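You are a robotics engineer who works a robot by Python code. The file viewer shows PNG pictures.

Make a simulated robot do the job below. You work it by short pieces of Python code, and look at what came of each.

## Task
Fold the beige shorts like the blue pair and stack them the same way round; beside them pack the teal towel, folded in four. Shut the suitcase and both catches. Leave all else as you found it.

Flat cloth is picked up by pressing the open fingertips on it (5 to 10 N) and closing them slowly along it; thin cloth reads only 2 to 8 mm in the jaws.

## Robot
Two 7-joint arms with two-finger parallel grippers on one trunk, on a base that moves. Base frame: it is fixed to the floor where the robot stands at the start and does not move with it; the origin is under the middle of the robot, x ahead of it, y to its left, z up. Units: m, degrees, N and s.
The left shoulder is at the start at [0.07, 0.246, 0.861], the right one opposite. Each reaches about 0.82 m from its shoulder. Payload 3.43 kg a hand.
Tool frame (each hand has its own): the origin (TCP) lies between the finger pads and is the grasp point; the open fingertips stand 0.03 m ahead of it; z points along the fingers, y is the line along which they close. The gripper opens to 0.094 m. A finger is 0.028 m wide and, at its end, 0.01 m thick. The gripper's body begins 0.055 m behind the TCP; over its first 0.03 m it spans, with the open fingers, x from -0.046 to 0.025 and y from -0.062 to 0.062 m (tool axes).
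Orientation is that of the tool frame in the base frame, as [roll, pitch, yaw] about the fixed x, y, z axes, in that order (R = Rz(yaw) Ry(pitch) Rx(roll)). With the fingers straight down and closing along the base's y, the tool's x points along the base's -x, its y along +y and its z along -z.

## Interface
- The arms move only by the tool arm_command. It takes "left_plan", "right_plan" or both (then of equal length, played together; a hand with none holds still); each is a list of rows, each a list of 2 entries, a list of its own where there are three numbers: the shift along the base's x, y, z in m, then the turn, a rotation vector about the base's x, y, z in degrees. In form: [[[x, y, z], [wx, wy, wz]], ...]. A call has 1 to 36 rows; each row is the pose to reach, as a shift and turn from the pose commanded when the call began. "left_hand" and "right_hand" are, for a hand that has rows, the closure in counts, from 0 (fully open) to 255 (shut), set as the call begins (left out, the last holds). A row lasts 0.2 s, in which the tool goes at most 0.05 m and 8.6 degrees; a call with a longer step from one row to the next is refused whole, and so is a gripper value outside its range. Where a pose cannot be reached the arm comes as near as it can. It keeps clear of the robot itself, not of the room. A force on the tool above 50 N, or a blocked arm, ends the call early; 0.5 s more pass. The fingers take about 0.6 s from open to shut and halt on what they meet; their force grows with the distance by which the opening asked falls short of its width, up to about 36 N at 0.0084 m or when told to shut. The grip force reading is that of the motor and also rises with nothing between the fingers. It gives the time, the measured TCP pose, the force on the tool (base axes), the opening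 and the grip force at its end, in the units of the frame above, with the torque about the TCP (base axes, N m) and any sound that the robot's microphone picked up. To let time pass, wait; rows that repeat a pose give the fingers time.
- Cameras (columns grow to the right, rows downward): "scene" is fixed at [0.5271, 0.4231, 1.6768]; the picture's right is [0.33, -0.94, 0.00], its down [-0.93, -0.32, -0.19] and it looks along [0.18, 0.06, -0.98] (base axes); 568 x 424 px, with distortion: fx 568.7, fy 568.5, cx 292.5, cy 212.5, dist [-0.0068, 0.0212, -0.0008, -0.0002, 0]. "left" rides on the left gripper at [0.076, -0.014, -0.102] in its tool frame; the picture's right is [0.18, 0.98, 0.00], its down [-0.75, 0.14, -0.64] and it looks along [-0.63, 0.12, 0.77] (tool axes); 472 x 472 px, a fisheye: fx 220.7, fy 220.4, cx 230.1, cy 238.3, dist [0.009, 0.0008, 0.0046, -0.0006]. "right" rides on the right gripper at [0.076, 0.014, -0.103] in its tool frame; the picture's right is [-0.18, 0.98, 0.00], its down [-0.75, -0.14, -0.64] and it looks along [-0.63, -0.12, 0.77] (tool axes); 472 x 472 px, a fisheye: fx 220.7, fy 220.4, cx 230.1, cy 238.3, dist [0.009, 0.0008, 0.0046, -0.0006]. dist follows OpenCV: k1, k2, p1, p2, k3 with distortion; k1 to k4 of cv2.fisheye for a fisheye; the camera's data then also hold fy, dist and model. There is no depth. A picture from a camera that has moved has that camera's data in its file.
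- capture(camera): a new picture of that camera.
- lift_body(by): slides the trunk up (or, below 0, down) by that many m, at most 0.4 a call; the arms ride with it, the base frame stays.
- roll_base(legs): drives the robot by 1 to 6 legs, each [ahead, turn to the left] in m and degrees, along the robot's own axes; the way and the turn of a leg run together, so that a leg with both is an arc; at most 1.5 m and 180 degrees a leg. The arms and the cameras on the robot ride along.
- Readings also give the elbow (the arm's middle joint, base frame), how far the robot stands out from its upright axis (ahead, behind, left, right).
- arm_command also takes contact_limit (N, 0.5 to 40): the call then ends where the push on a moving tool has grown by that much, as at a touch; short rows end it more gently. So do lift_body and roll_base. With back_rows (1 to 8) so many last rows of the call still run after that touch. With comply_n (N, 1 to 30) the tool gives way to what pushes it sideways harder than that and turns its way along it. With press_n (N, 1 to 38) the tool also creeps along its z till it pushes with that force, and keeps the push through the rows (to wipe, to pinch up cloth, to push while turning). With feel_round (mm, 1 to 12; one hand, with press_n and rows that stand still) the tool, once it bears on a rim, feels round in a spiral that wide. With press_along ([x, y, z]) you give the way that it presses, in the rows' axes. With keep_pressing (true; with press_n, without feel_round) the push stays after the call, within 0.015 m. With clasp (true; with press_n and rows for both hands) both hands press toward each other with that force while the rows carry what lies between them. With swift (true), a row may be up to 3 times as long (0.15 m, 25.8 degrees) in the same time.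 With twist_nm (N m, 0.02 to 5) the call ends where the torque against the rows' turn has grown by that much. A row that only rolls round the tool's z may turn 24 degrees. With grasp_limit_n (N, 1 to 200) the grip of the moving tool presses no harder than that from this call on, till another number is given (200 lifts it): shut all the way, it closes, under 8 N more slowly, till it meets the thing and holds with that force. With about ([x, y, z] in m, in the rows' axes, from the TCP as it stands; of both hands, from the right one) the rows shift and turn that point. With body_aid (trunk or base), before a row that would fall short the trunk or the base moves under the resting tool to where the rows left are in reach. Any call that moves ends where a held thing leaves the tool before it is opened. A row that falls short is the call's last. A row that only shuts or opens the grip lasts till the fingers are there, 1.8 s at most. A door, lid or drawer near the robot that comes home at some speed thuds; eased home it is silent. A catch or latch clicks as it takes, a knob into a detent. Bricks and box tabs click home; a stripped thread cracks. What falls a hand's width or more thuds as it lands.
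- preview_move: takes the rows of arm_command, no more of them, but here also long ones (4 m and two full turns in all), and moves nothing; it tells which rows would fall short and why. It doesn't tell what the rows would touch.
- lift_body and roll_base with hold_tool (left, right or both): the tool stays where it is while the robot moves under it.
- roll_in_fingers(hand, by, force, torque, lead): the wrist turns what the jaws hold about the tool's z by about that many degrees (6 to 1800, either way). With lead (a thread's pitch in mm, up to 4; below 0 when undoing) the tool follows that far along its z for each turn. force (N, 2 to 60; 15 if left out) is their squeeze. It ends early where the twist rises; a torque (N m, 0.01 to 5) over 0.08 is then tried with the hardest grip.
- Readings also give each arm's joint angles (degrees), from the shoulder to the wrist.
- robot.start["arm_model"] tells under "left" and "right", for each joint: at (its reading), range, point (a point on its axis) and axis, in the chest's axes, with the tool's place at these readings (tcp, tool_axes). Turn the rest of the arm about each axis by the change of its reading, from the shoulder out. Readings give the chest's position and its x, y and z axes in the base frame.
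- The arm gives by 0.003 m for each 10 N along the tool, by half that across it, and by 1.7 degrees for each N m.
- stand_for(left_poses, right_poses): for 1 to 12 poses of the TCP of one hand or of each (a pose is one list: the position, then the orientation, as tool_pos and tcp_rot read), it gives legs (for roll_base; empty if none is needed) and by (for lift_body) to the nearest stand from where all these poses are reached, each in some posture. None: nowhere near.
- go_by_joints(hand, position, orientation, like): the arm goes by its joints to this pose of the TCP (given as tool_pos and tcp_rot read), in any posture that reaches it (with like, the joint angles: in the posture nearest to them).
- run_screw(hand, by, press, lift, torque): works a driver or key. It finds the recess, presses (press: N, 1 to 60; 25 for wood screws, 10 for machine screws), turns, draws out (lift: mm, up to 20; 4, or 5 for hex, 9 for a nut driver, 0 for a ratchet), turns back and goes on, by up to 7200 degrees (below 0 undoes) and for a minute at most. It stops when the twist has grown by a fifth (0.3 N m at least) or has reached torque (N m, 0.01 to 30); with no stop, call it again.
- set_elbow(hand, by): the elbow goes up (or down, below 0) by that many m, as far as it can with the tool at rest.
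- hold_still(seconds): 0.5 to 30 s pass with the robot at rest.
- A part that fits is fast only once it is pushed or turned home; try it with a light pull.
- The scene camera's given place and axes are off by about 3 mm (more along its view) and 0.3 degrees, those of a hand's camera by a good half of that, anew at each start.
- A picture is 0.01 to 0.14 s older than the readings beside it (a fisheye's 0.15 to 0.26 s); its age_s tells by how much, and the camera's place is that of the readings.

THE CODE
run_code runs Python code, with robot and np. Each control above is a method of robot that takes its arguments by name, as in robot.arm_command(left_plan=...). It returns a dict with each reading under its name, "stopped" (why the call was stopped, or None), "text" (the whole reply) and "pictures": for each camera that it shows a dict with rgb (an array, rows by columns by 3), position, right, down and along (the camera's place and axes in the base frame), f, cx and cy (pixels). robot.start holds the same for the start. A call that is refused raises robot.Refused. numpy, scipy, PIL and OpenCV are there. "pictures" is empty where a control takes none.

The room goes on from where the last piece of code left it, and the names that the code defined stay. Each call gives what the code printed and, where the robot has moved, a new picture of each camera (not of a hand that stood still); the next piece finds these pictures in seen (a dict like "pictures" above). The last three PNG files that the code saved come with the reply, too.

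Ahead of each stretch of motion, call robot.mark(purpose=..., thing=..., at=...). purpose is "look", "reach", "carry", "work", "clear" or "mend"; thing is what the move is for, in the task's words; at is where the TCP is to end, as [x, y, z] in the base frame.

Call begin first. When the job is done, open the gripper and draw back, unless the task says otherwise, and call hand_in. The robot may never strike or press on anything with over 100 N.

Request:
begin()

```text
The code runs in /workdir/runs/start0.
clock: 0.0
left_tool_pos: [0.3594, 0.4641, 0.9609]
left_tcp_rot: [180.0, 0.1, 180.0]
left_wrist_force: [0.0, 0.0, 0.0]
left_wrist_torque: [0.0, 0.0, 0.0]
left_grip_width: 0.094
left_grip_force: 0.1
left_joint angles: [160.7, -17.7, -61.0, 95.8, 60.6, -109.4, -24.1]
left_elbow: [0.177, 0.183, 1.124]
right_tool_pos: [0.4182, 0.0636, 1.0229]
right_tcp_rot: [179.8, -0.1, -179.9]
right_wrist_force: [0.0, 0.0, 0.0]
right_wrist_torque: [0.0, 0.0, 0.0]
right_grip_width: 0.094
right_grip_force: 0.0
right_joint angles: [142.8, -3.9, 76.7, 53.9, 90.1, 138.4, -172.6]
right_elbow: [0.249, -0.198, 1.086]
trunk travel left (down, up): [-0.441, 0.399]
robot x, y, heading: [-0.0044, 0.0015, 0.0]
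stands out: [0.47, 0.27, 0.53, 0.31]
chest position: [0.0, 0.0001, 0.8613]
chest axes: [[1.0, 0.0, 0.0], [0.0, 1.0, -0.0001], [0.0, 0.0001, 1.0]]
at 0 s; pictures: scene, right, left
```

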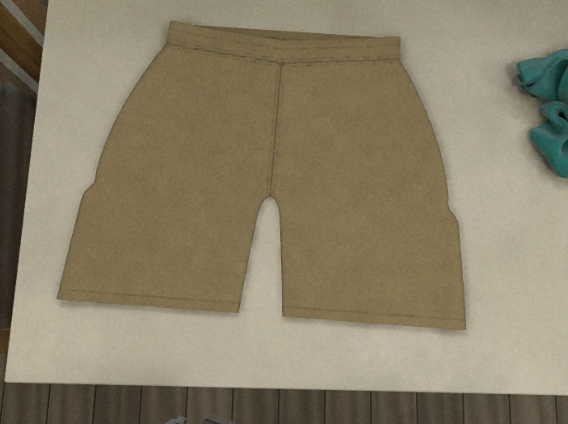

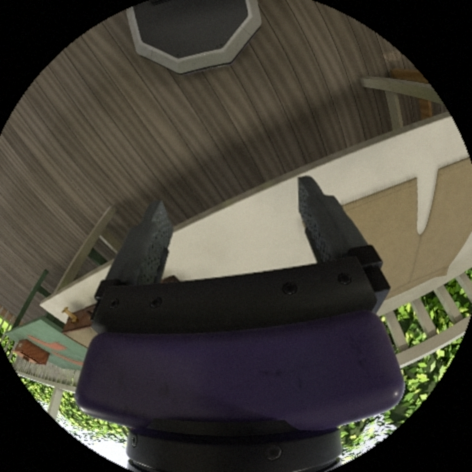

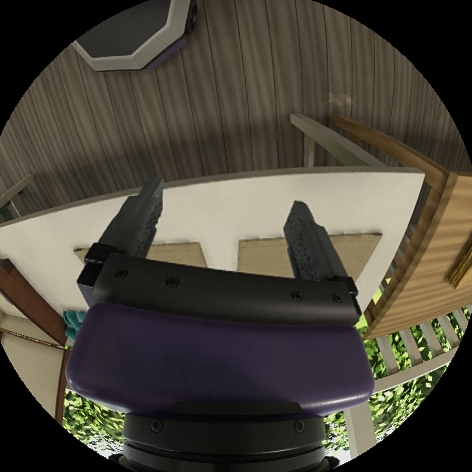

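```python
import json, os
from PIL import Image
s=robot.start
for k,v in s.items():
    if k not in('pictures','text'): print(k, v)
for c,p in s['pictures'].items():
    print(c,{k:(v if k!='rgb' else v.shape) for k,v in p.items()})
    Image.fromarray(p['rgb']).resize((p['rgb'].shape[1]*2,p['rgb'].shape[0]*2),Image.LANCZOS).save(f'{c}0.png')
print([m for m in dir(robot) if not m.startswith('_')])
print(os.getcwd(), os.listdir('.'))
```

```text
stopped None
clock 0.0
left_tool_pos [0.3594, 0.4641, 0.9609]
left_tcp_rot [180.0, 0.1, 180.0]
left_wrist_force [0.0, 0.0, 0.0]
left_wrist_torque [0.0, 0.0, 0.0]
left_grip_width 0.094
left_grip_force 0.1
left_joint angles [160.7, -17.7, -61.0, 95.8, 60.6, -109.4, -24.1]
left_elbow [0.177, 0.183, 1.124]
right_tool_pos [0.4182, 0.0636, 1.0229]
right_tcp_rot [179.8, -0.1, -179.9]
right_wrist_force [0.0, 0.0, 0.0]
right_wrist_torque [0.0, 0.0, 0.0]
right_grip_width 0.094
right_grip_force 0.0
right_joint angles [142.8, -3.9, 76.7, 53.9, 90.1, 138.4, -172.6]
right_elbow [0.249, -0.198, 1.086]
trunk travel left (down, up) [-0.441, 0.399]
robot x, y, heading [-0.0044, 0.0015, 0.0]
stands out [0.47, 0.27, 0.53, 0.31]
chest position [0.0, 0.0001, 0.8613]
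chest axes [[1.0, 0.0, 0.0], [0.0, 1.0, -0.0001], [0.0, 0.0001, 1.0]]
arm_model {'left': {'at': [160.72, -17.7, -60.97, 95.8, 60.6, -109.38, -24.07], 'range': [[-66.0, 170.0], [-23.0, 147.0], [-147.0, 147.0], [2.0, 144.0], [-164.0, 164.0], [-164.0, 164.0], [-172.0, 172.0]], 'point': [[0.07, 0.177, 0.0], [0.07, 0.2462, 0.0001], [0.0973, 0.2198, 0.0782], [0.1772, 0.1829, 0.2631], [0.2429, 0.2684, 0.2898], [0.3592, 0.4639, 0.2897], [0.3592, 0.4639, 0.2347]], 'axis': [[0.0, -1.0, -0.0001], [-0.9439, 0.0, 0.3302], [-0.3146, 0.304, -0.8992], [-0.7766, 0.4623, 0.428], [-0.5112, -0.8594, 0.0006], [0.3521, -0.7911, 0.5002], [-0.001, -0.0003, 1.0]], 'slides': [False, False, False, False, False, False, False], 'tcp': [0.3593, 0.4639, 0.0997], 'tool_axes': [[-1.0, 0.0007, -0.001], [0.0007, 1.0, 0.0003], [0.001, 0.0003, -1.0]]}, 'right': {'at': [142.8, -3.92, 76.69, 53.86, 90.08, 138.43, -172.55], 'range': [[-66.0, 170.0], [-23.0, 147.0], [-147.0, 147.0], [2.0, 144.0], [-164.0, 164.0], [-164.0, 164.0], [-172.0, 172.0]], 'point': [[0.07, -0.1771, 0.0], [0.07, -0.2463, 0.0], [0.1224, -0.2404, 0.069], [0.2489, -0.1978, 0.2244], [0.3113, -0.1249, 0.2803], [0.4185, 0.0626, 0.3516], [0.4184, 0.0629, 0.2966]], 'axis': [[0.0, -1.0, -0.0001], [0.7965, 0.0, -0.6046], [0.6032, 0.0683, 0.7947], [-0.7846, 0.2297, 0.5758], [0.4713, 0.8244, 0.3134], [-0.1139, 0.8606, -0.4964], [-0.0018, 0.0041, -1.0]], 'slides': [False, False, False, False, False, False, False], 'tcp': [0.4181, 0.0634, 0.1616], 'tool_axes': [[-1.0, -0.001, 0.0018], [-0.001, 1.0, 0.0041], [-0.0018, 0.0041, -1.0]]}}
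scene {'position': array([0.5271, 0.4231, 1.6768]), 'right': array([ 0.3277, -0.9448,  0.    ]), 'down': array([-0.9268, -0.3215, -0.194 ]), 'along': array([ 0.1833,  0.0636, -0.981 ]), 'f': 568.7, 'cx': 292.5, 'cy': 212.5, 'fy': 568.5, 'dist': array([-0.0068,  0.0212, -0.0008, -0.0002,  0.    ]), 'model': 'radial', 'age_s': 0.029, 'rgb': (424, 568, 3)}
right {'position': array([0.3425, 0.0781, 1.1258]), 'right': array([0.1833, 0.9831, 0.003 ]), 'down': array([ 0.7547, -0.1427,  0.6405]), 'along': array([ 0.6299, -0.1152, -0.768 ]), 'f': 220.7, 'cx': 230.1, 'cy': 238.3, 'fy': 220.4, 'dist': array([ 0.009 ,  0.0008,  0.0046, -0.0006]), 'model': 'fisheye', 'age_s': 0.223, 'rgb': (472, 472, 3)}
left {'position': array([0.2835, 0.4503, 1.063 ]), 'right': array([-1.834e-01,  9.830e-01, -5.000e-04]), 'down': array([0.753 , 0.1408, 0.6428]), 'along': array([ 0.632 ,  0.1175, -0.766 ]), 'f': 220.7, 'cx': 230.1, 'cy': 238.3, 'fy': 220.4, 'dist': array([ 0.009 ,  0.0008,  0.0046, -0.0006]), 'model': 'fisheye', 'age_s': 0.167, 'rgb': (472, 472, 3)}
['Refused', 'start']
/workdir/runs/start0 ['now.json', '.link', 'left0.png', '.new', '.mark', '.shown', 'right0.png', 'scene0.png', 'printed.txt', 'pics']
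at 0 s; pictures: scene0.png, right0.png, left0.png
```

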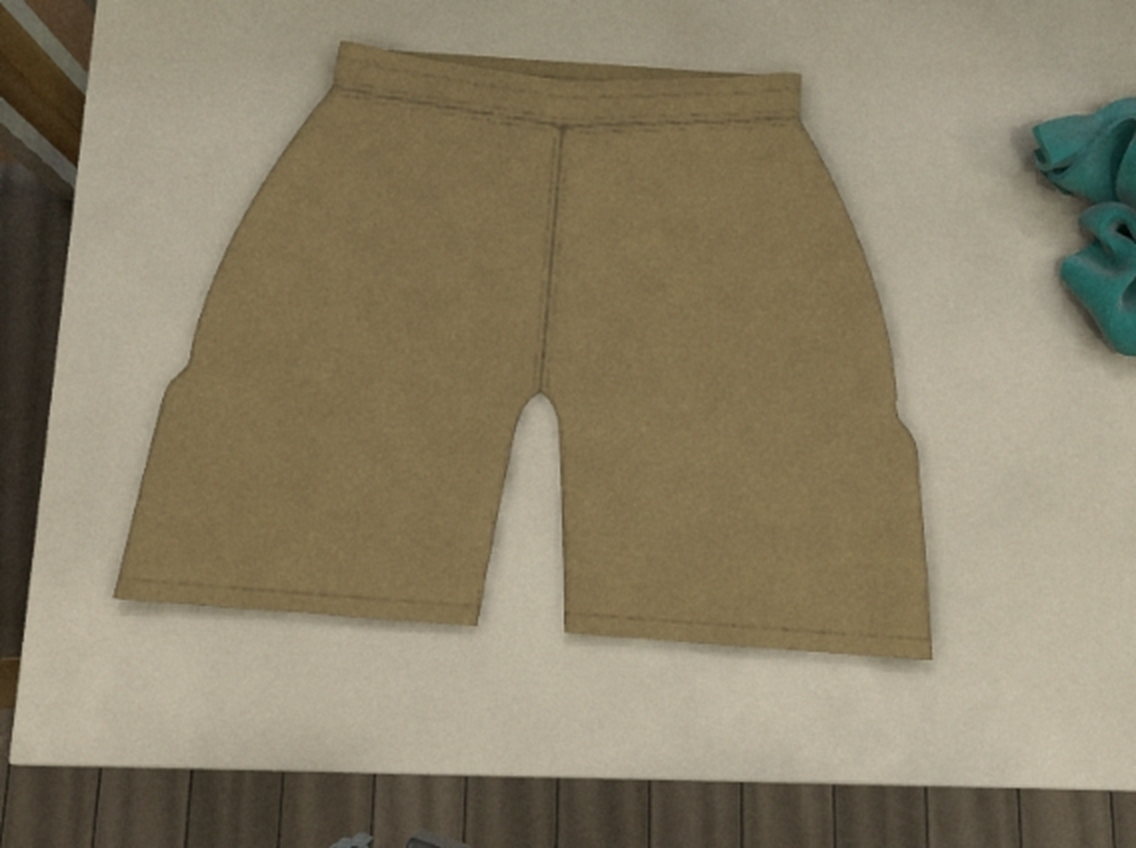

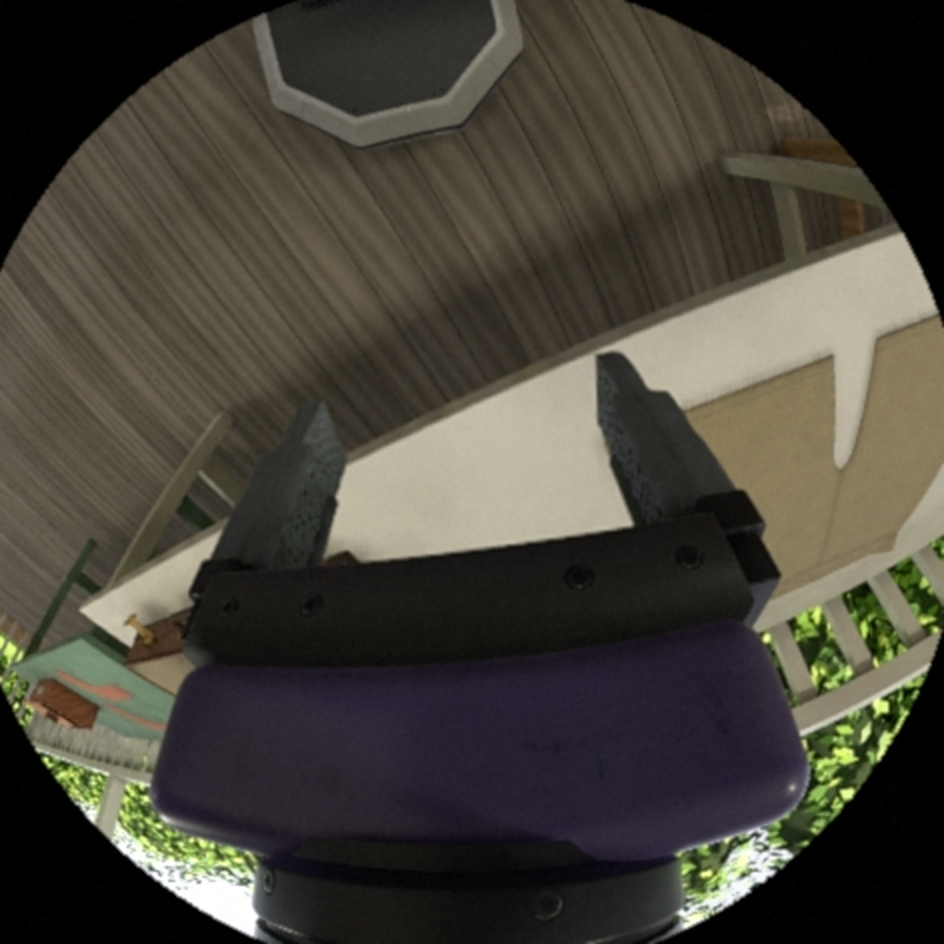

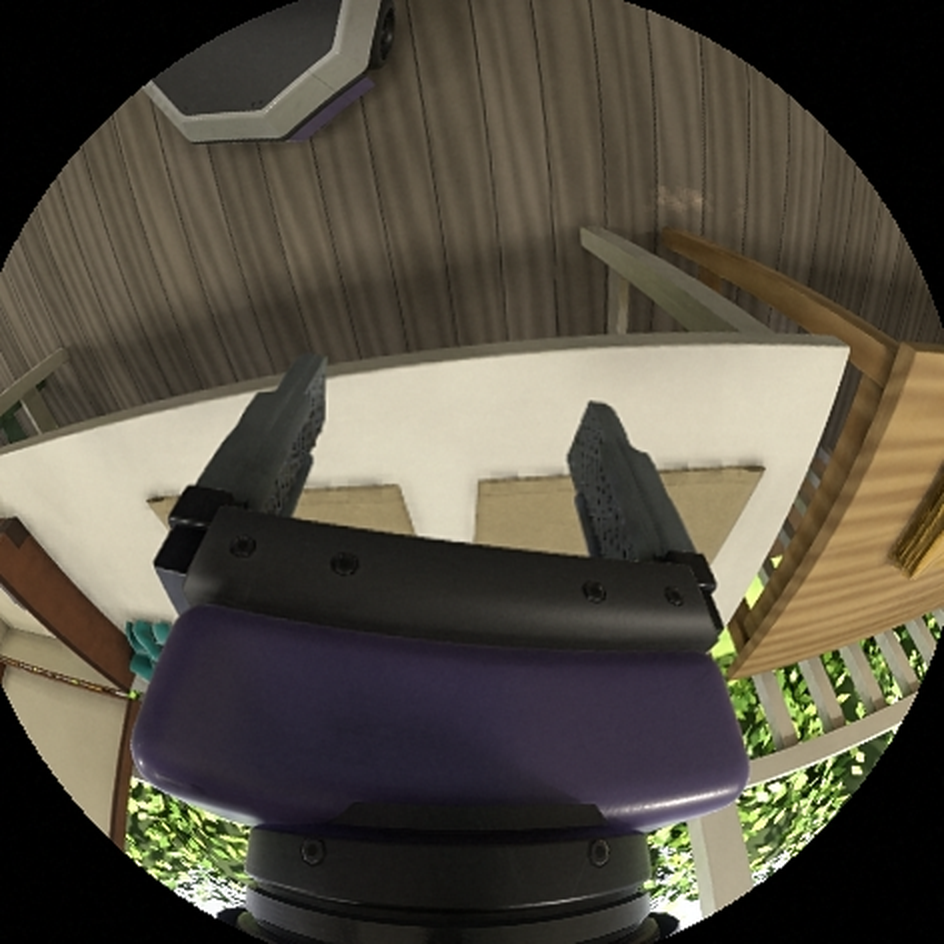

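```python
lib = r'''
import numpy as np, cv2
from PIL import Image, ImageDraw
from scipy.spatial.transform import Rotation as Rot, Slerp
def camR(p):
    return np.array([p['right'],p['down'],p['along']],float)
def K(p): return np.array([[p['f'],0,p['cx']],[0,p.get('fy',p['f']),p['cy']],[0,0,1.]])
def proj(p,X):
    X=np.asarray(X,float); sh=X.shape[:-1]
    c=(X.reshape(-1,3)-np.asarray(p['position']))@camR(p).T
    d=np.asarray(p['dist'])
    if p['model']=='fisheye':
        r=np.hypot(c[:,0],c[:,1])+1e-12; th=np.arctan2(r,c[:,2])
        td=th*(1+d[0]*th**2+d[1]*th**4+d[2]*th**6+d[3]*th**8)
        u=p['f']*td*c[:,0]/r+p['cx']; v=p['fy']*td*c[:,1]/r+p['cy']
        bad=th>1.6
    else:
        z=np.maximum(c[:,2],1e-6); x=c[:,0]/z; y=c[:,1]/z; r2=x*x+y*y
        k=1+d[0]*r2+d[1]*r2**2+d[4]*r2**3
        xx=x*k+2*d[2]*x*y+d[3]*(r2+2*x*x); yy=y*k+d[2]*(r2+2*y*y)+2*d[3]*x*y
        u=p['f']*xx+p['cx']; v=p['fy']*yy+p['cy']; bad=c[:,2]<=0
    u=np.where(bad,-1e4,u); v=np.where(bad,-1e4,v)
    return np.stack([u,v],-1).reshape(sh+(2,))
def ray(p,uv):
    u,v=uv; d=np.asarray(p['dist'])
    if p['model']=='fisheye':
        x=(u-p['cx'])/p['f']; y=(v-p['cy'])/p['fy']; td=np.hypot(x,y)+1e-12; th=td
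        for _ in range(30): th=td/(1+d[0]*th**2+d[1]*th**4+d[2]*th**6+d[3]*th**8)
        c=np.array([np.sin(th)*x/td,np.sin(th)*y/td,np.cos(th)])
    else:
        q=cv2.undistortPoints(np.array([[[u,v]]],float),K(p),d)[0,0]; c=np.array([q[0],q[1],1.]); c/=np.linalg.norm(c)
    w=camR(p).T@c
    return w/np.linalg.norm(w)
def onz(p,uv,z):
    r=ray(p,uv); o=np.asarray(p['position']); return o+r*(z-o[2])/r[2]
def onplane(p,uv,P0,n):
    r=ray(p,uv); o=np.asarray(p['position']); n=np.asarray(n,float); return o+r*((np.asarray(P0)-o)@n)/(r@n)
def tri(*obs):
    A=np.zeros((3,3)); b=np.zeros(3)
    for p,uv in obs:
        r=ray(p,uv); M=np.eye(3)-np.outer(r,r); A+=M; b+=M@np.asarray(p['position'])
    X=np.linalg.solve(A,b)
    return X.round(4),[float(np.linalg.norm(proj(p,X)-np.array(uv)).round(1)) for p,uv in obs]
def rect(p,look,up=(0,0,1),fov=80,W=900,H=None):
    """virtual pinhole view from the camera towards a world point"""
    H=H or W
    a=np.asarray(look,float)-np.asarray(p['position']); a/=np.linalg.norm(a)
    r=np.cross(a,np.asarray(up,float)); r/=np.linalg.norm(r); d=np.cross(a,r)
    f=W/2/np.tan(np.radians(fov/2))
    uu,vv=np.meshgrid(np.arange(W),np.arange(H))
    D=a+((uu-W/2)/f)[...,None]*r+((vv-H/2)/f)[...,None]*d
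    m=proj(p,np.asarray(p['position'])+D).astype(np.float32)
    img=cv2.remap(p['rgb'],m[...,0],m[...,1],cv2.INTER_CUBIC)
    return dict(rgb=img,position=np.asarray(p['position']),right=r,down=d,along=a,f=f,fy=f,cx=W/2,cy=H/2,dist=np.zeros(5),model='radial')
def save(img,name,sc=1):
    if isinstance(img,dict): img=img['rgb']
    im=Image.fromarray(img)
    if sc!=1: im=im.resize((int(im.width*sc),int(im.height*sc)),Image.LANCZOS)
    im.save(name)
def crop(p,box,name,sc=4,grid=None,gain=1):
    img=p['rgb'] if isinstance(p,dict) else p
    x0,y0,x1,y1=box
    a=np.clip(img[y0:y1,x0:x1].astype(float)*gain,0,255).astype(np.uint8)
    im=Image.fromarray(a).resize((a.shape[1]*sc,a.shape[0]*sc),Image.BICUBIC)
    if grid:
        dr=ImageDraw.Draw(im)
        for x in range((x0//grid+1)*grid,x1,grid):
            dr.line([((x-x0+.5)*sc,0),((x-x0+.5)*sc,8)],fill=(255,255,0)); dr.text(((x-x0+.5)*sc+2,8),str(x),fill=(255,255,0))
        for y in range((y0//grid+1)*grid,y1,grid):
            dr.line([(0,(y-y0+.5)*sc),(8,(y-y0+.5)*sc)],fill=(255,255,0)); dr.text((10,(y-y0+.5)*sc-4),str(y),fill=(255,255,0))
    im.save(name)
'''
open('lib.py','w').write(lib); exec(lib)
np.set_printoptions(precision=4,suppress=True,linewidth=160)
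P0=robot.start['pictures']; S0,L0,R0=P0['scene'],P0['left'],P0['right']
print('tablecorner',tri((S0,(5,382)),(L0,(424.5,174))))
print('hem LL',tri((S0,(57,298.5)),(L0,(382,233.5))))
print('hem Lin',tri((S0,(238.5,312)),(L0,(239,240)),(R0,(438,169))))
print('hem Rin',tri((S0,(282.5,315.5)),(L0,(199,242.5)),(R0,(416.5,177))))
print('hem RR',tri((S0,(465.5,329)),(L0,(74,250))))
print('crotch',tri((S0,(270,196)),(R0,(420,234))))
```

```text
tablecorner (array([0.3066, 0.8061, 0.7788]), [2.7, 1.8])
hem LL (array([0.4471, 0.7801, 0.7838]), [2.0, 1.4])
hem Lin (array([0.5159, 0.5091, 0.7827]), [1.5, 0.3, 1.0])
hem Rin (array([0.5339, 0.4431, 0.7819]), [1.1, 0.2, 0.9])
hem RR (array([0.6101, 0.1702, 0.7792]), [1.7, 1.1])
crotch (array([0.7067, 0.5256, 0.7807]), [1.2, 0.7])
at 0 s; pictures: none, as the robot has not moved
```

```python
ZT=0.775
for n,uv in dict(c=(5,382),e=(567,395),l=(48,0)).items(): print(n,onz(S0,uv,ZT))
for n,uv in dict(hLL=(57,298.5),hLi=(238.5,312),hRi=(282.5,315.5),hRR=(465.5,329),cr=(270,196),wL=(170.5,21),wR=(400,37),wL2=(167,43),wR2=(400,59),hipL=(83,195),hipR=(458,220),tow=(517,63),tow2=(565,177)).items(): print(n,onz(S0,uv,0.78))
print('R cam table edge',onz(R0,(41,304),ZT),onz(R0,(200,221),ZT),onz(R0,(440,119),ZT))
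save(rect(L0,(0.9,-0.3,0.85),fov=70),'a.png')
save(rect(R0,(0.9,-0.8,0.8),fov=70),'b.png')
```

```text
c [0.3023 0.8096 0.775 ]
e [ 0.5648 -0.0057  0.775 ]
l [0.9127 1.0081 0.775 ]
hLL [0.4446 0.7837 0.78  ]
hLi [0.5181 0.5088 0.78  ]
hRi [0.5355 0.4425 0.78  ]
hRR [0.6087 0.1682 0.78  ]
cr [0.7084 0.5245 0.78  ]
wL [0.9434 0.7899 0.78  ]
wR [1.0444 0.4077 0.78  ]
wL2 [0.9032 0.7805 0.78  ]
wR2 [1.0056 0.3958 0.78  ]
hipL [0.6108 0.8109 0.78  ]
hipR [0.77   0.2264 0.78  ]
tow [1.0635 0.2062 0.78  ]
tow2 [0.8956 0.0812 0.78  ]
R cam table edge [ 0.8431 -0.8485  0.775 ] [ 0.5759 -0.0243  0.775 ] [0.4033 0.4932 0.775 ]
at 0 s; pictures: a.png, b.png
```

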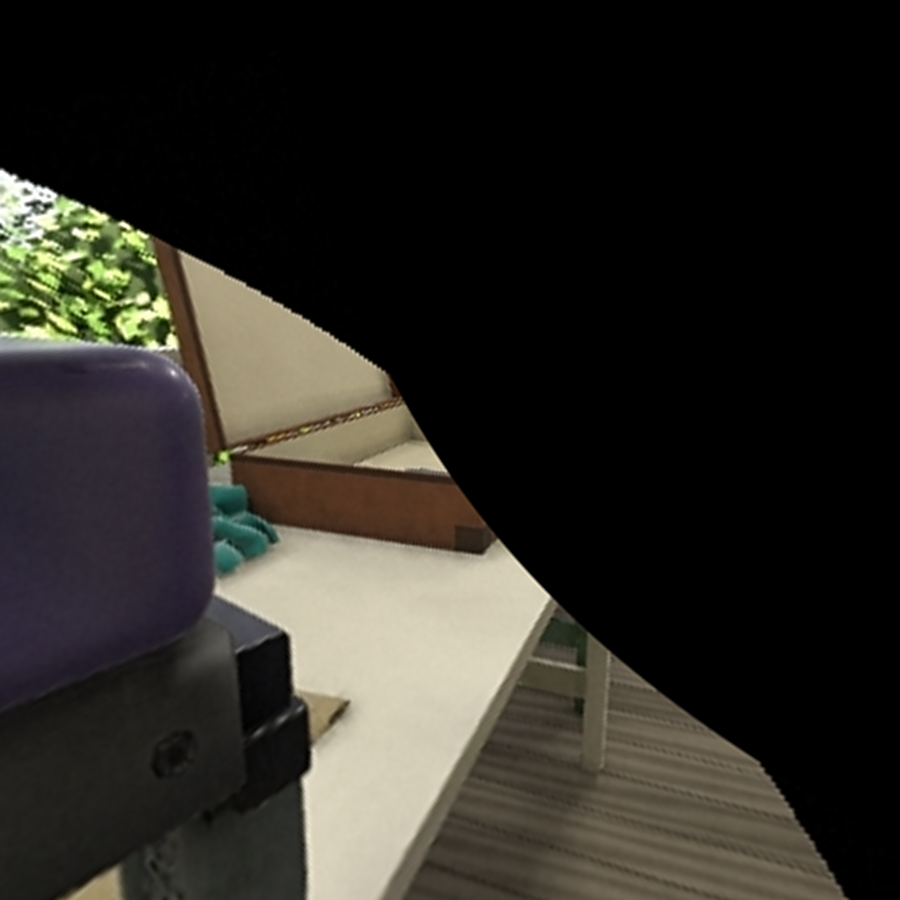

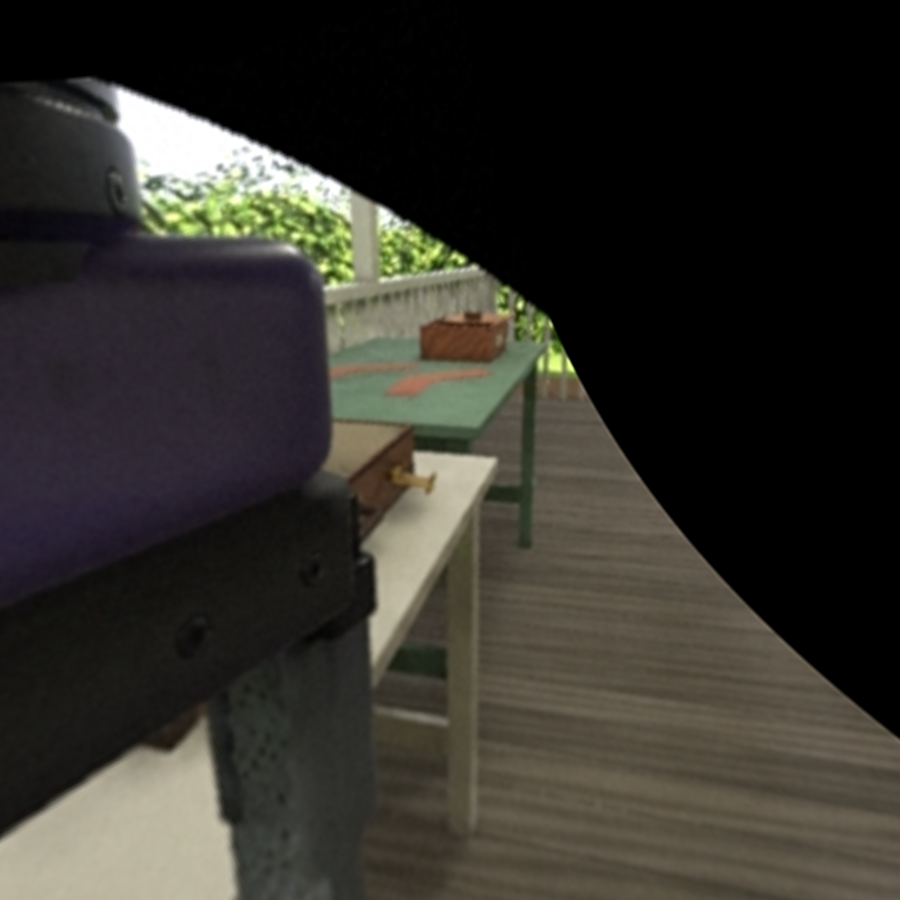

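```python
lib2 = r'''
TH=np.radians(17.85)
RT=Rot.from_euler('z',TH)
def B(X): return RT.apply(np.asarray(X,float))          # table frame -> base frame
def T(X): return RT.inv().apply(np.asarray(X,float))    # base -> table frame
def toT(p):
    q=dict(p)
    for k in('position','right','down','along'): q[k]=T(p[k])
    return q
def ori(yaw=0,tilt=0,tdir=None,side=0):
    """table frame. fingers down, closing along Y turned by yaw; then leaned by tilt so that fingers point toward azimuth tdir (default yaw)"""
    R0=Rot.from_matrix([[-1,0,0],[0,1,0],[0,0,-1.]])
    R=Rot.from_euler('z',yaw,degrees=True)*R0
    a=np.radians(yaw if tdir is None else tdir)
    ax=np.array([np.sin(a),-np.cos(a),0])
    return Rot.from_rotvec(ax*np.radians(tilt))*R
ST={}
def upd(r):
    ST.update({k:v for k,v in r.items() if k not in('pictures','text')}); return r
def pose(h):
    return T(ST[h+'_tool_pos']), RT.inv()*Rot.from_euler('xyz',ST[h+'_tcp_rot'],degrees=True)
def base():
    x,y,hd=ST['robot x, y, heading']; t=T([x,y,0]); return np.array([t[0],t[1],hd-np.degrees(TH)])
def show(r=None,hands=('left','right')):
    if r is not None:
        print('t',r.get('clock'),'stopped:',r.get('stopped'))
        known=set(k for k in r)
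        for l in r.get('text','').split('\n'):
            k=l.split(':')[0]
            if k not in robot.start and l.strip(): print('  |',l)
    for h in hands:
        p,R=pose(h); M=R.as_matrix()
        print(h,'T',p.round(4),'z',M[:,2].round(2),'y',M[:,1].round(2),'F',T(ST[h+'_wrist_force']).round(1),'w',ST[h+'_grip_width'],'gf',ST[h+'_grip_force'],'q',ST[h+'_joint angles'],'elb',T(ST[h+'_elbow']).round(2))
    print('base T',base().round(3),'chest z',ST['chest position'][2],'out',ST['stands out'])
def torows(h,poses,start=None):
    p0,R0=start if start is not None else pose(h)
    return [[B(np.asarray(p)-p0).round(5).tolist(),np.degrees(B((R*R0.inv()).as_rotvec())).round(3).tolist()] for p,R in poses]
def dense(wps,smooth=True,N=400):
    from scipy.interpolate import PchipInterpolator
    P=np.array([w[0] for w in wps],float); Rs=Rot.concatenate([w[1] for w in wps])
    d=[max(np.linalg.norm(P[i+1]-P[i])/0.05,np.degrees((Rs[i+1]*Rs[i].inv()).magnitude())/8.6,1e-3) for i in range(len(P)-1)]
    s=np.r_[0,np.cumsum(d)]; ss=np.linspace(0,s[-1],N)
    PP=PchipInterpolator(s,P)(ss) if smooth and len(P)>2 else np.stack([np.interp(ss,s,P[:,i]) for i in range(3)],1)
    RR=Slerp(s,Rs)(ss)
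    return PP,RR
def cost(PP,RR,v,w):
    dp=np.linalg.norm(np.diff(PP,axis=0),axis=1)/v; dr=np.degrees((RR[1:]*RR[:-1].inv()).magnitude())/w
    return np.r_[0,np.cumsum(np.maximum(np.maximum(dp,dr),1e-9))]
def sample(PP,RR,c,n):
    t=np.linspace(0,c[-1],n+1)[1:]; sl=Slerp(c,RR)
    t[-1]=c[-1]
    return [(np.array([np.interp(x,c,PP[:,i]) for i in range(3)]),sl(x)) for x in t]
def plan(left=None,right=None,v=0.045,w=8.0,n=None,smooth=True):
    D={}
    for h,wps in(('left',left),('right',right)):
        if wps is None: continue
        PP,RR=dense([pose(h)]+list(wps),smooth); D[h]=(PP,RR,cost(PP,RR,v,w))
    n=max(n or 1,max(int(np.ceil(d[2][-1])) for d in D.values()))
    return {h:sample(*d,n) for h,d in D.items()}
def prev(pl,**kw):
    r=robot.preview_move(**{h+'_plan':torows(h,p) for h,p in pl.items()},**kw); print(r['text']); return r
def run(pl,quiet=False,**kw):
    r=upd(robot.arm_command(**{h+'_plan':torows(h,p) for h,p in pl.items()},**kw))
    if not quiet: show(r,tuple(pl))
    return r
def mark(purpose,thing,atT): robot.mark(purpose=purpose,thing=thing,at=B(atT).round(3).tolist())
def cap(c):
    r=robot.capture(camera=c); upd(r); return toT(r['pictures'][c])
def top(p,z,X=(0.5,1.3),Y=(-1.1,0.7),res=0.002,name=None,grid=0.1,gain=1):
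    """top view in the table frame: up = +X, left = +Y"""
    xs=np.arange(X[1],X[0],-res); ys=np.arange(Y[1],Y[0],-res)
    YY,XX=np.meshgrid(ys,xs); W=np.stack([XX,YY,np.full_like(XX,z)],-1)
    m=proj(p,W).astype(np.float32); img=cv2.remap(p['rgb'],m[...,0],m[...,1],cv2.INTER_CUBIC)
    img=np.clip(img.astype(float)*gain,0,255).astype(np.uint8)
    if name:
        im=Image.fromarray(img); dr=ImageDraw.Draw(im)
        if grid:
            for x in np.arange(np.ceil(X[0]/grid)*grid,X[1],grid):
                v=(X[1]-x)/res; dr.text((2,v-5),'%.2f'%x,fill=(255,255,0))
                for y in np.arange(np.ceil(Y[0]/grid)*grid,Y[1],grid):
                    u=(Y[1]-y)/res; dr.line([(u-3,v),(u+3,v)],fill=(255,0,0)); dr.line([(u,v-3),(u,v+3)],fill=(255,0,0))
            for y in np.arange(np.ceil(Y[0]/grid)*grid,Y[1],grid):
                dr.text(((Y[1]-y)/res-12,2),'%.2f'%y,fill=(255,255,0))
        im.save(name)
    return img
# own arm model
AM=robot.start['arm_model']
def fk(h,q):
    m=AM[h]; R=np.eye(3); t=np.zeros(3); pts=[]; axs=[]
    for i in range(7):
        a=np.array(m['axis'][i]); a=a/np.linalg.norm(a); p=np.array(m['point'][i])
        pts.append(R@p+t); axs.append(R@a)
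        Ri=Rot.from_rotvec(a*np.radians(q[i]-m['at'][i])).as_matrix()
        t=R@(p-Ri@p)+t; R=R@Ri
    return R@np.array(m['tcp'])+t, R@np.array(m['tool_axes']).T, np.array(pts), np.array(axs)
'''
open('lib2.py','w').write(lib2); exec(lib2)
upd(robot.start); show()
S0,L0,R0=[toT(robot.start['pictures'][c]) for c in('scene','left','right')]
va=rect(L0,T((0.9,-0.3,0.85)),fov=70); vb=rect(R0,T((0.9,-0.8,0.8)),fov=70)
print('case front left bottom',onz(va,(484,553),ZT),onz(vb,(168,749),ZT),'back left',onz(va,(250,523),ZT))
for h in('left','right'):
    print(h,fk(h,[0]*7)[0],'\n',fk(h,[0]*7)[1],'\n',fk(h,[0]*7)[2],'\n',fk(h,[0]*7)[3])
top(S0,0.78,X=(0.5,1.25),Y=(-0.3,0.72),res=0.001,name='a.png')
```

```text
left T [0.4844 0.3316 0.9609] z [ 0. -0. -1.] y [0.31 0.95 0.  ] F [0. 0. 0.] w 0.094 gf 0.1 q [160.7, -17.7, -61.0, 95.8, 60.6, -109.4, -24.1] elb [0.22 0.12 1.12]
right T [ 0.4176 -0.0677  1.0229] z [-0.  0. -1.] y [0.3  0.95 0.  ] F [0. 0. 0.] w 0.094 gf 0.0 q [142.8, -3.9, 76.7, 53.9, 90.1, 138.4, -172.6] elb [ 0.18 -0.26  1.09]
base T [ -0.004   0.003 -17.85 ] chest z 0.8613 out [0.47, 0.27, 0.53, 0.31]
case front left bottom [ 0.6386 -0.3542  0.775 ] [ 0.6473 -0.3511  0.775 ] back left [ 0.9742 -0.3415  0.775 ]
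left [ 0.07    0.2463 -0.8141] 
 [[-1.     -0.0002  0.0001]
 [-0.0002  1.      0.0001]
 [-0.0001  0.0001 -1.    ]] 
 [[ 0.07    0.177   0.    ]
 [ 0.07    0.2462 -0.0001]
 [ 0.07    0.2462 -0.0869]
 [ 0.0404  0.2463 -0.2895]
 [ 0.0701  0.2462 -0.3966]
 [ 0.0701  0.2463 -0.6241]
 [ 0.07    0.2463 -0.6791]] 
 [[ 0.     -1.     -0.0001]
 [ 1.      0.     -0.    ]
 [ 0.0001 -0.0002  1.    ]
 [-0.      1.      0.0002]
 [-0.     -0.0003  1.    ]
 [ 0.0001 -0.866   0.5   ]
 [-0.0001 -0.0001  1.    ]]
right [ 0.0699 -0.2463 -0.814 ] 
 [[-1.     -0.0002 -0.    ]
 [-0.0002  1.      0.0003]
 [ 0.      0.0003 -1.    ]] 
 [[ 0.07   -0.1771  0.    ]
 [ 0.07   -0.2463 -0.    ]
 [ 0.07   -0.2463 -0.0869]
 [ 0.0404 -0.2463 -0.2896]
 [ 0.07   -0.2463 -0.3966]
 [ 0.0699 -0.2462 -0.624 ]
 [ 0.0699 -0.2463 -0.679 ]] 
 [[ 0.     -1.     -0.0001]
 [-1.     -0.0001  0.    ]
 [ 0.      0.0001 -1.    ]
 [-0.0001  1.      0.0001]
 [-0.0001  0.0001 -1.    ]
 [ 0.     -0.8658 -0.5004]
 [-0.      0.0003 -1.    ]]
at 0 s; pictures: a.png
```

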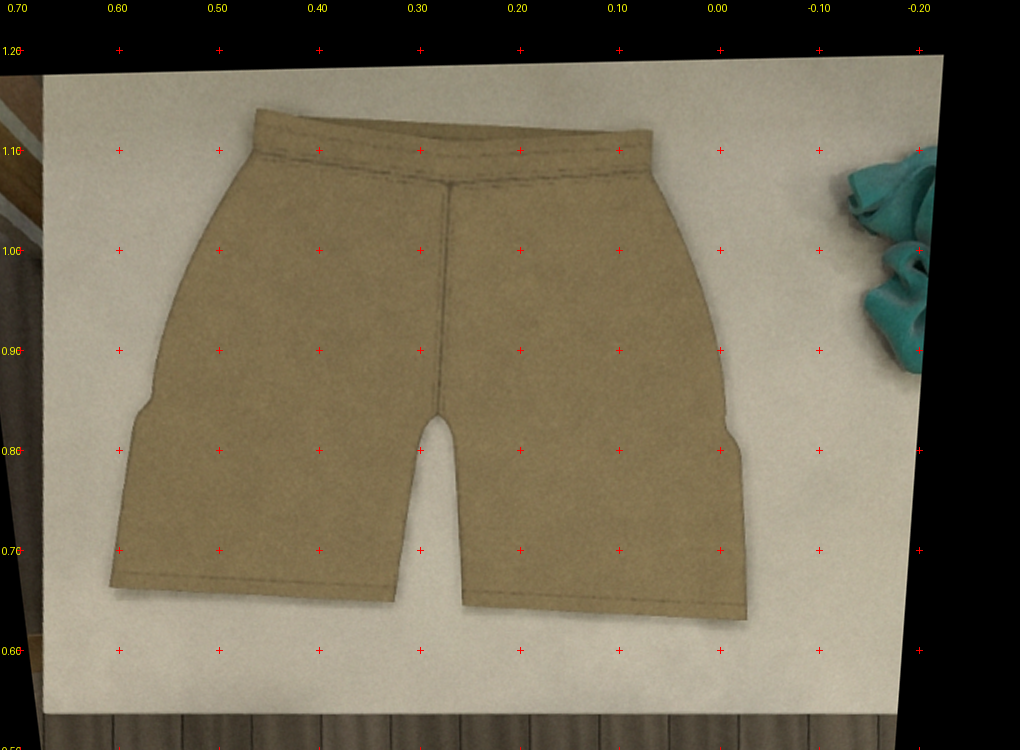

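```python
mark('look','blue pair in the suitcase',(0.60,-0.52,1.12))
r=upd(robot.lift_body(by=0.25)); show(r)
pl=plan(right=[((0.60,-0.52,1.12),ori(-22,25))])
r=prev(pl); print({k:v for k,v in r.items() if k!='text'})
```

```text
t 3.4 stopped: None
left T [0.4846 0.332  1.2102] z [ 0.  0. -1.] y [0.31 0.95 0.  ] F [-0.3  0.1 -0.5] w 0.094 gf 0.1 q [160.7, -17.6, -61.0, 95.8, 60.6, -109.3, -24.1] elb [0.22 0.12 1.37]
right T [ 0.4175 -0.0676  1.2723] z [-0.  0. -1.] y [0.3  0.95 0.  ] F [ 0.2 -0.1 -0.2] w 0.094 gf 0.0 q [142.7, -3.8, 76.9, 54.0, 89.9, 138.5, -172.5] elb [ 0.18 -0.26  1.34]
base T [ -0.004   0.003 -17.85 ] chest z 1.1109 out [0.47, 0.27, 0.53, 0.31]
right hand would fall short: row 6, 7, 8, 9, 10, 11, 12 (row 6: joint 7 at its end (1 is at the shoulder); short by 0.014 m and 1.0 degrees; another posture of the arm reaches the last pose; with body_aid the robot looks for a place from which the rows are in reach)
{'stopped': None, 'right hand would fall short': 'row 6, 7, 8, 9, 10, 11, 12 (row 6: joint 7 at its end (1 is at the shoulder); short by 0.014 m and 1.0 degrees; another posture of the arm reaches the last pose; with body_aid the robot looks for a place from which the rows are in reach)', 'pictures': {}}
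at 3 s; pictures: scene, right, left
```

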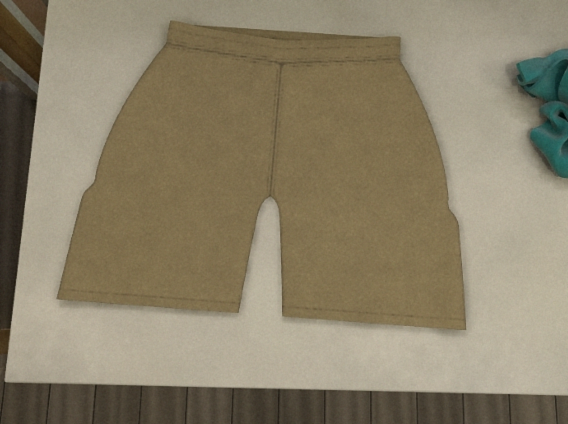

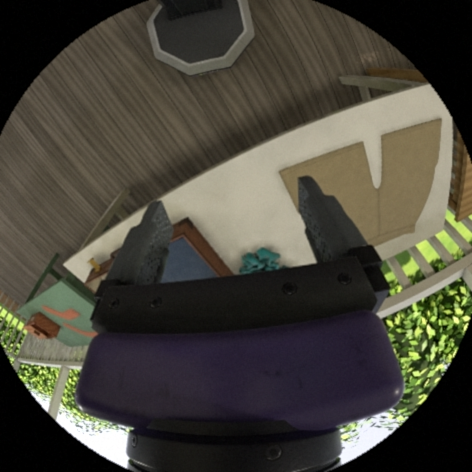

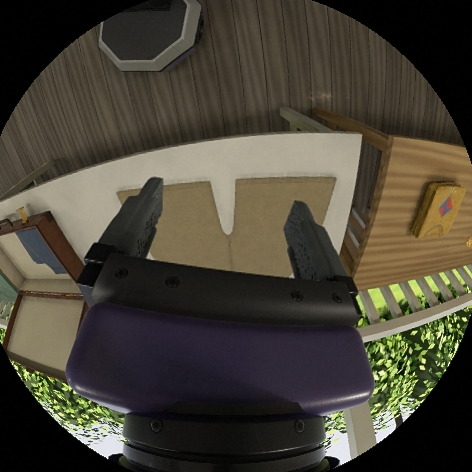

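```python
L1,R1=toT(seen['left']),toT(seen['right'])
lib3=r'''
from scipy.optimize import least_squares
def chest(bs=None,z=None):
    b=base() if bs is None else bs
    return np.array([b[0],b[1],ST['chest position'][2] if z is None else z]),Rot.from_euler('z',b[2],degrees=True)
def ik(h,p,R,q0,bs=None,z=None,wreg=0.002,margin=3):
    c,Rc=chest(bs,z); pl=Rc.inv().apply(np.asarray(p)-c); Rl=Rc.inv()*R
    rg=np.array(AM[h]['range']); lo,hi=rg[:,0]+margin,rg[:,1]-margin
    q0=np.clip(np.array(q0,float),lo+1e-3,hi-1e-3)
    def f(q):
        t,M,_,_=fk(h,q)
        return np.r_[(t-pl),0.2*(Rot.from_matrix(M)*Rl.inv()).as_rotvec(),wreg*np.radians(q-q0)]
    s=least_squares(f,q0,bounds=(lo,hi),xtol=1e-6,ftol=1e-8,max_nfev=60)
    e=s.fun; el=Rc.apply(fk(h,s.x)[2][3])+c
    return s.x.round(1),round(float(np.linalg.norm(e[:3])),4),round(float(np.degrees(np.linalg.norm(e[3:6])/0.2)),1),el.round(2)
def legs_end(legs,b=None):
    x,y,hd=base() if b is None else b; hd=np.radians(hd)
    for a,t in legs:
        t=np.radians(t)
        if abs(t)<1e-6: x+=a*np.cos(hd); y+=a*np.sin(hd)
        else: r=a/t; x+=r*(np.sin(hd+t)-np.sin(hd)); y-=r*(np.cos(hd+t)-np.cos(hd)); hd+=t
    return np.array([x,y,np.degrees(hd)])
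def gbj(h,p,R,like=None):
    kw=dict(hand=h,position=B(p).round(4).tolist(),orientation=(RT*R).as_euler('xyz',degrees=True).round(2).tolist())
    if like is not None: kw['like']=[float(x) for x in like]
    r=upd(robot.go_by_joints(**kw)); show(r,(h,)); return r
'''
open('lib3.py','w').write(lib3); exec(lib3)
for q0 in ([60,30,0,60,0,-90,0],[60,60,60,60,-60,-90,0],[90,10,0,20,0,-90,0],[100,40,90,40,-90,-90,0],[60,30,0,60,0,90,0],[60,30,0,60,140,90,140],[120,20,70,50,-60,-100,-24]):
    print(q0,ik('right',(0.60,-0.52,1.12),ori(-22,25),q0))
save(rect(L1,(0.85,-0.55,0.9),fov=60),'a.png')
save(rect(R1,(0.8,-0.45,0.8),fov=70),'b.png')
save(rect(R1,(0.0,0,0.3),up=(1,0,0),fov=70),'c.png')
```

```text
[60, 30, 0, 60, 0, -90, 0] (array([124.7,   9.4,  11.1,  33. ,   7.2, -79.6,  25. ]), 0.0, 0.0, array([ 0.21, -0.37,  1.25]))
[60, 60, 60, 60, -60, -90, 0] (array([111.6,  22.8,  75.5,  33.1, -51.6, -94.7,  42.1]), 0.0, 0.0, array([ 0.21, -0.42,  1.21]))
[90, 10, 0, 20, 0, -90, 0] (array([124.8,   8.2,   7.4,  32.9,  11.2, -79.4,  23.9]), 0.0, 0.0, array([ 0.22, -0.37,  1.25]))
[100, 40, 90, 40, -90, -90, 0] (array([ 104.8,   23.2,   98. ,   33. ,  -68.4, -102.1,   45.3]), 0.0, 0.0, array([ 0.22, -0.42,  1.19]))
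[60, 30, 0, 60, 0, 90, 0] (array([125. ,   7.8,   5.9,  33.3,  12.7, -79. ,  23.3]), 0.0001, 0.1, array([ 0.22, -0.36,  1.25]))
[60, 30, 0, 60, 140, 90, 140] (array([124.7,   9. ,   9.8,  33. , 143.4,  79.5, 159.4]), 0.0, 0.0, array([ 0.22, -0.37,  1.25]))
[120, 20, 70, 50, -60, -100, -24] (array([113.7,  22.2,  68.5,  33. , -46.1, -92.6,  40.8]), 0.0, 0.0, array([ 0.21, -0.41,  1.21]))
at 3 s; pictures: a.png, b.png, c.png
```

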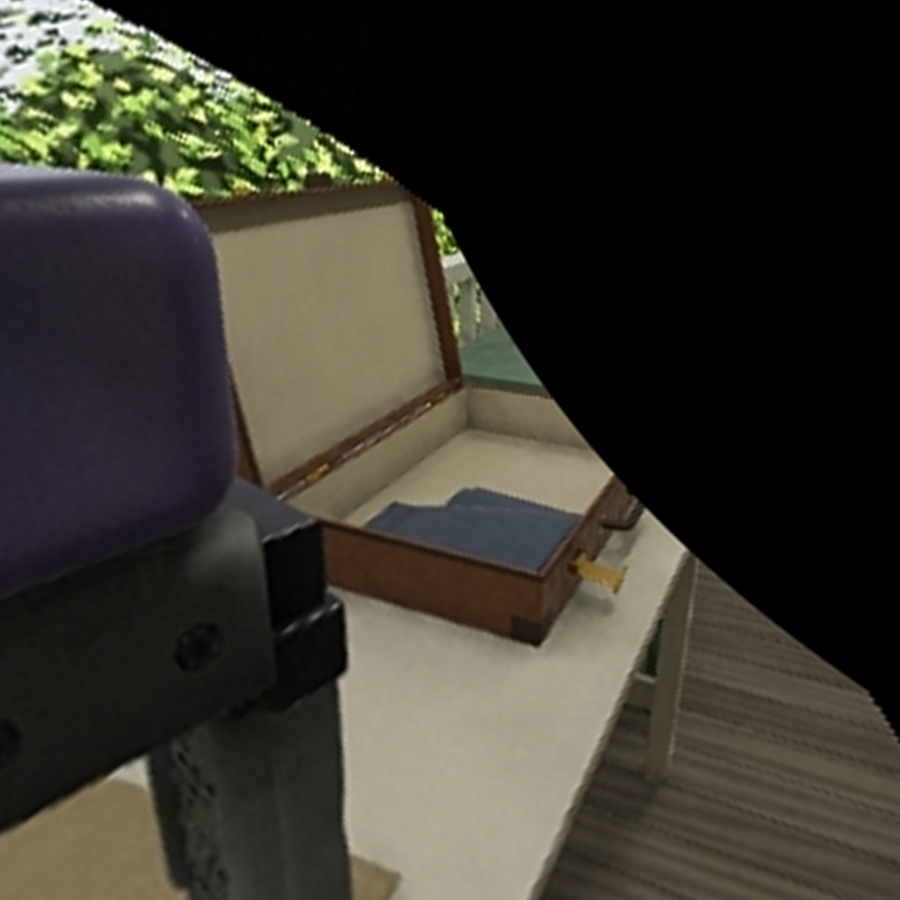

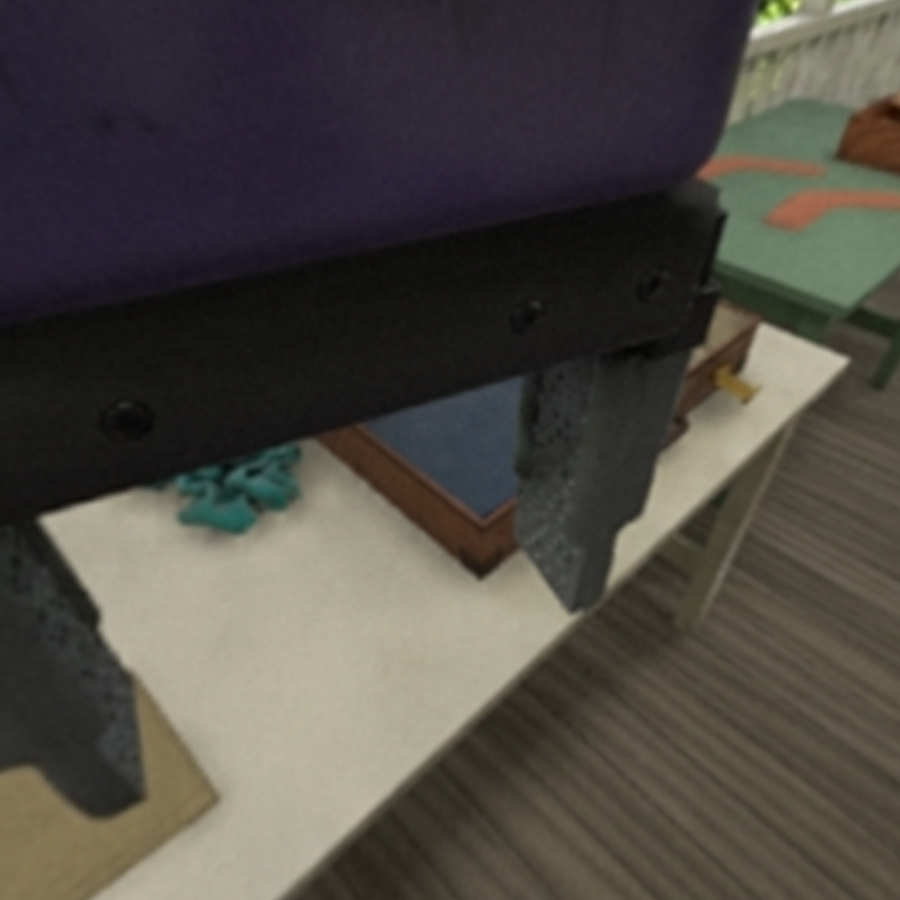

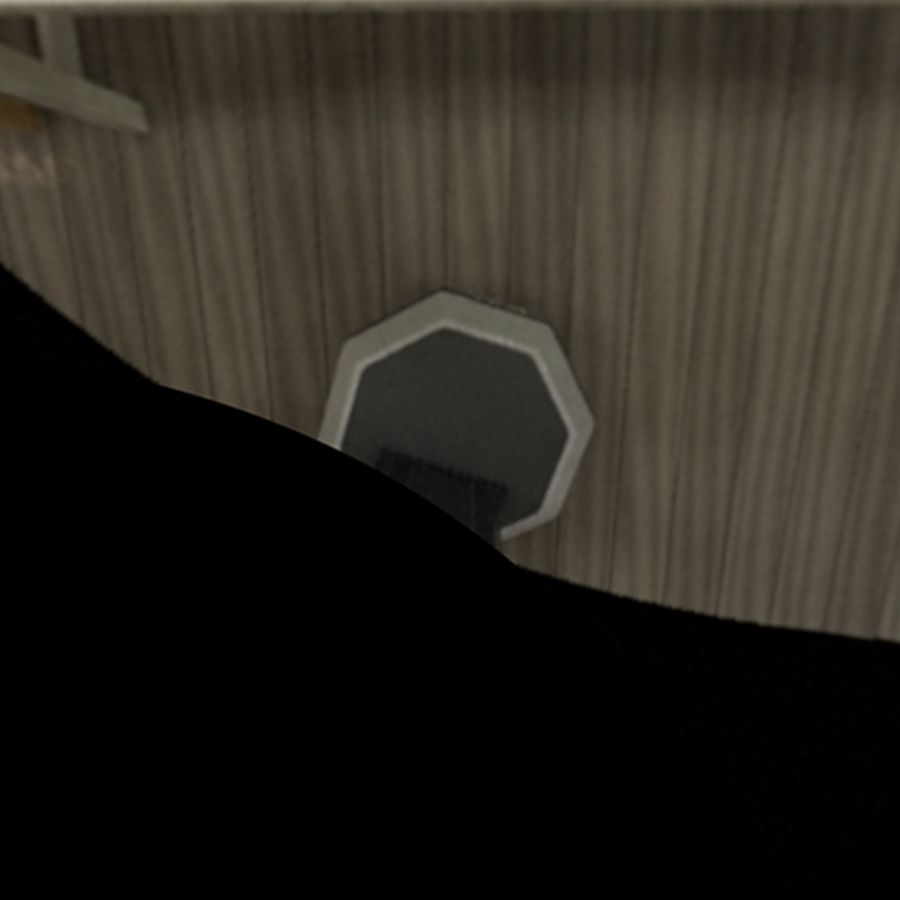

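```python
mark('look','blue pair in the suitcase',(0.60,-0.52,1.12))
r=gbj('right',(0.60,-0.52,1.12),ori(-22,25),like=[115,21,60,33,-40,-91,39])
R2=cap('right')
save(rect(R2,(0.82,-0.6,0.82),fov=80,W=1100),'a.png')
top(R2,0.79,X=(0.5,1.25),Y=(-1.1,0.0),res=0.001,name='b.png')
```

```text
t 8.4 stopped: None
right T [ 0.6    -0.5205  1.1198] z [ 0.39 -0.16 -0.91] y [ 0.38  0.93 -0.  ] F [ 0.9 -0.7  0.1] w 0.094 gf 0.1 q [116.9, 23.1, 60.7, 37.1, -41.1, -89.4, 40.8] elb [ 0.2  -0.42  1.22]
base T [ -0.004   0.003 -17.85 ] chest z 1.1114 out [0.76, 0.27, 0.53, 0.41]
at 8 s; pictures: scene, right, a.png, b.png
```

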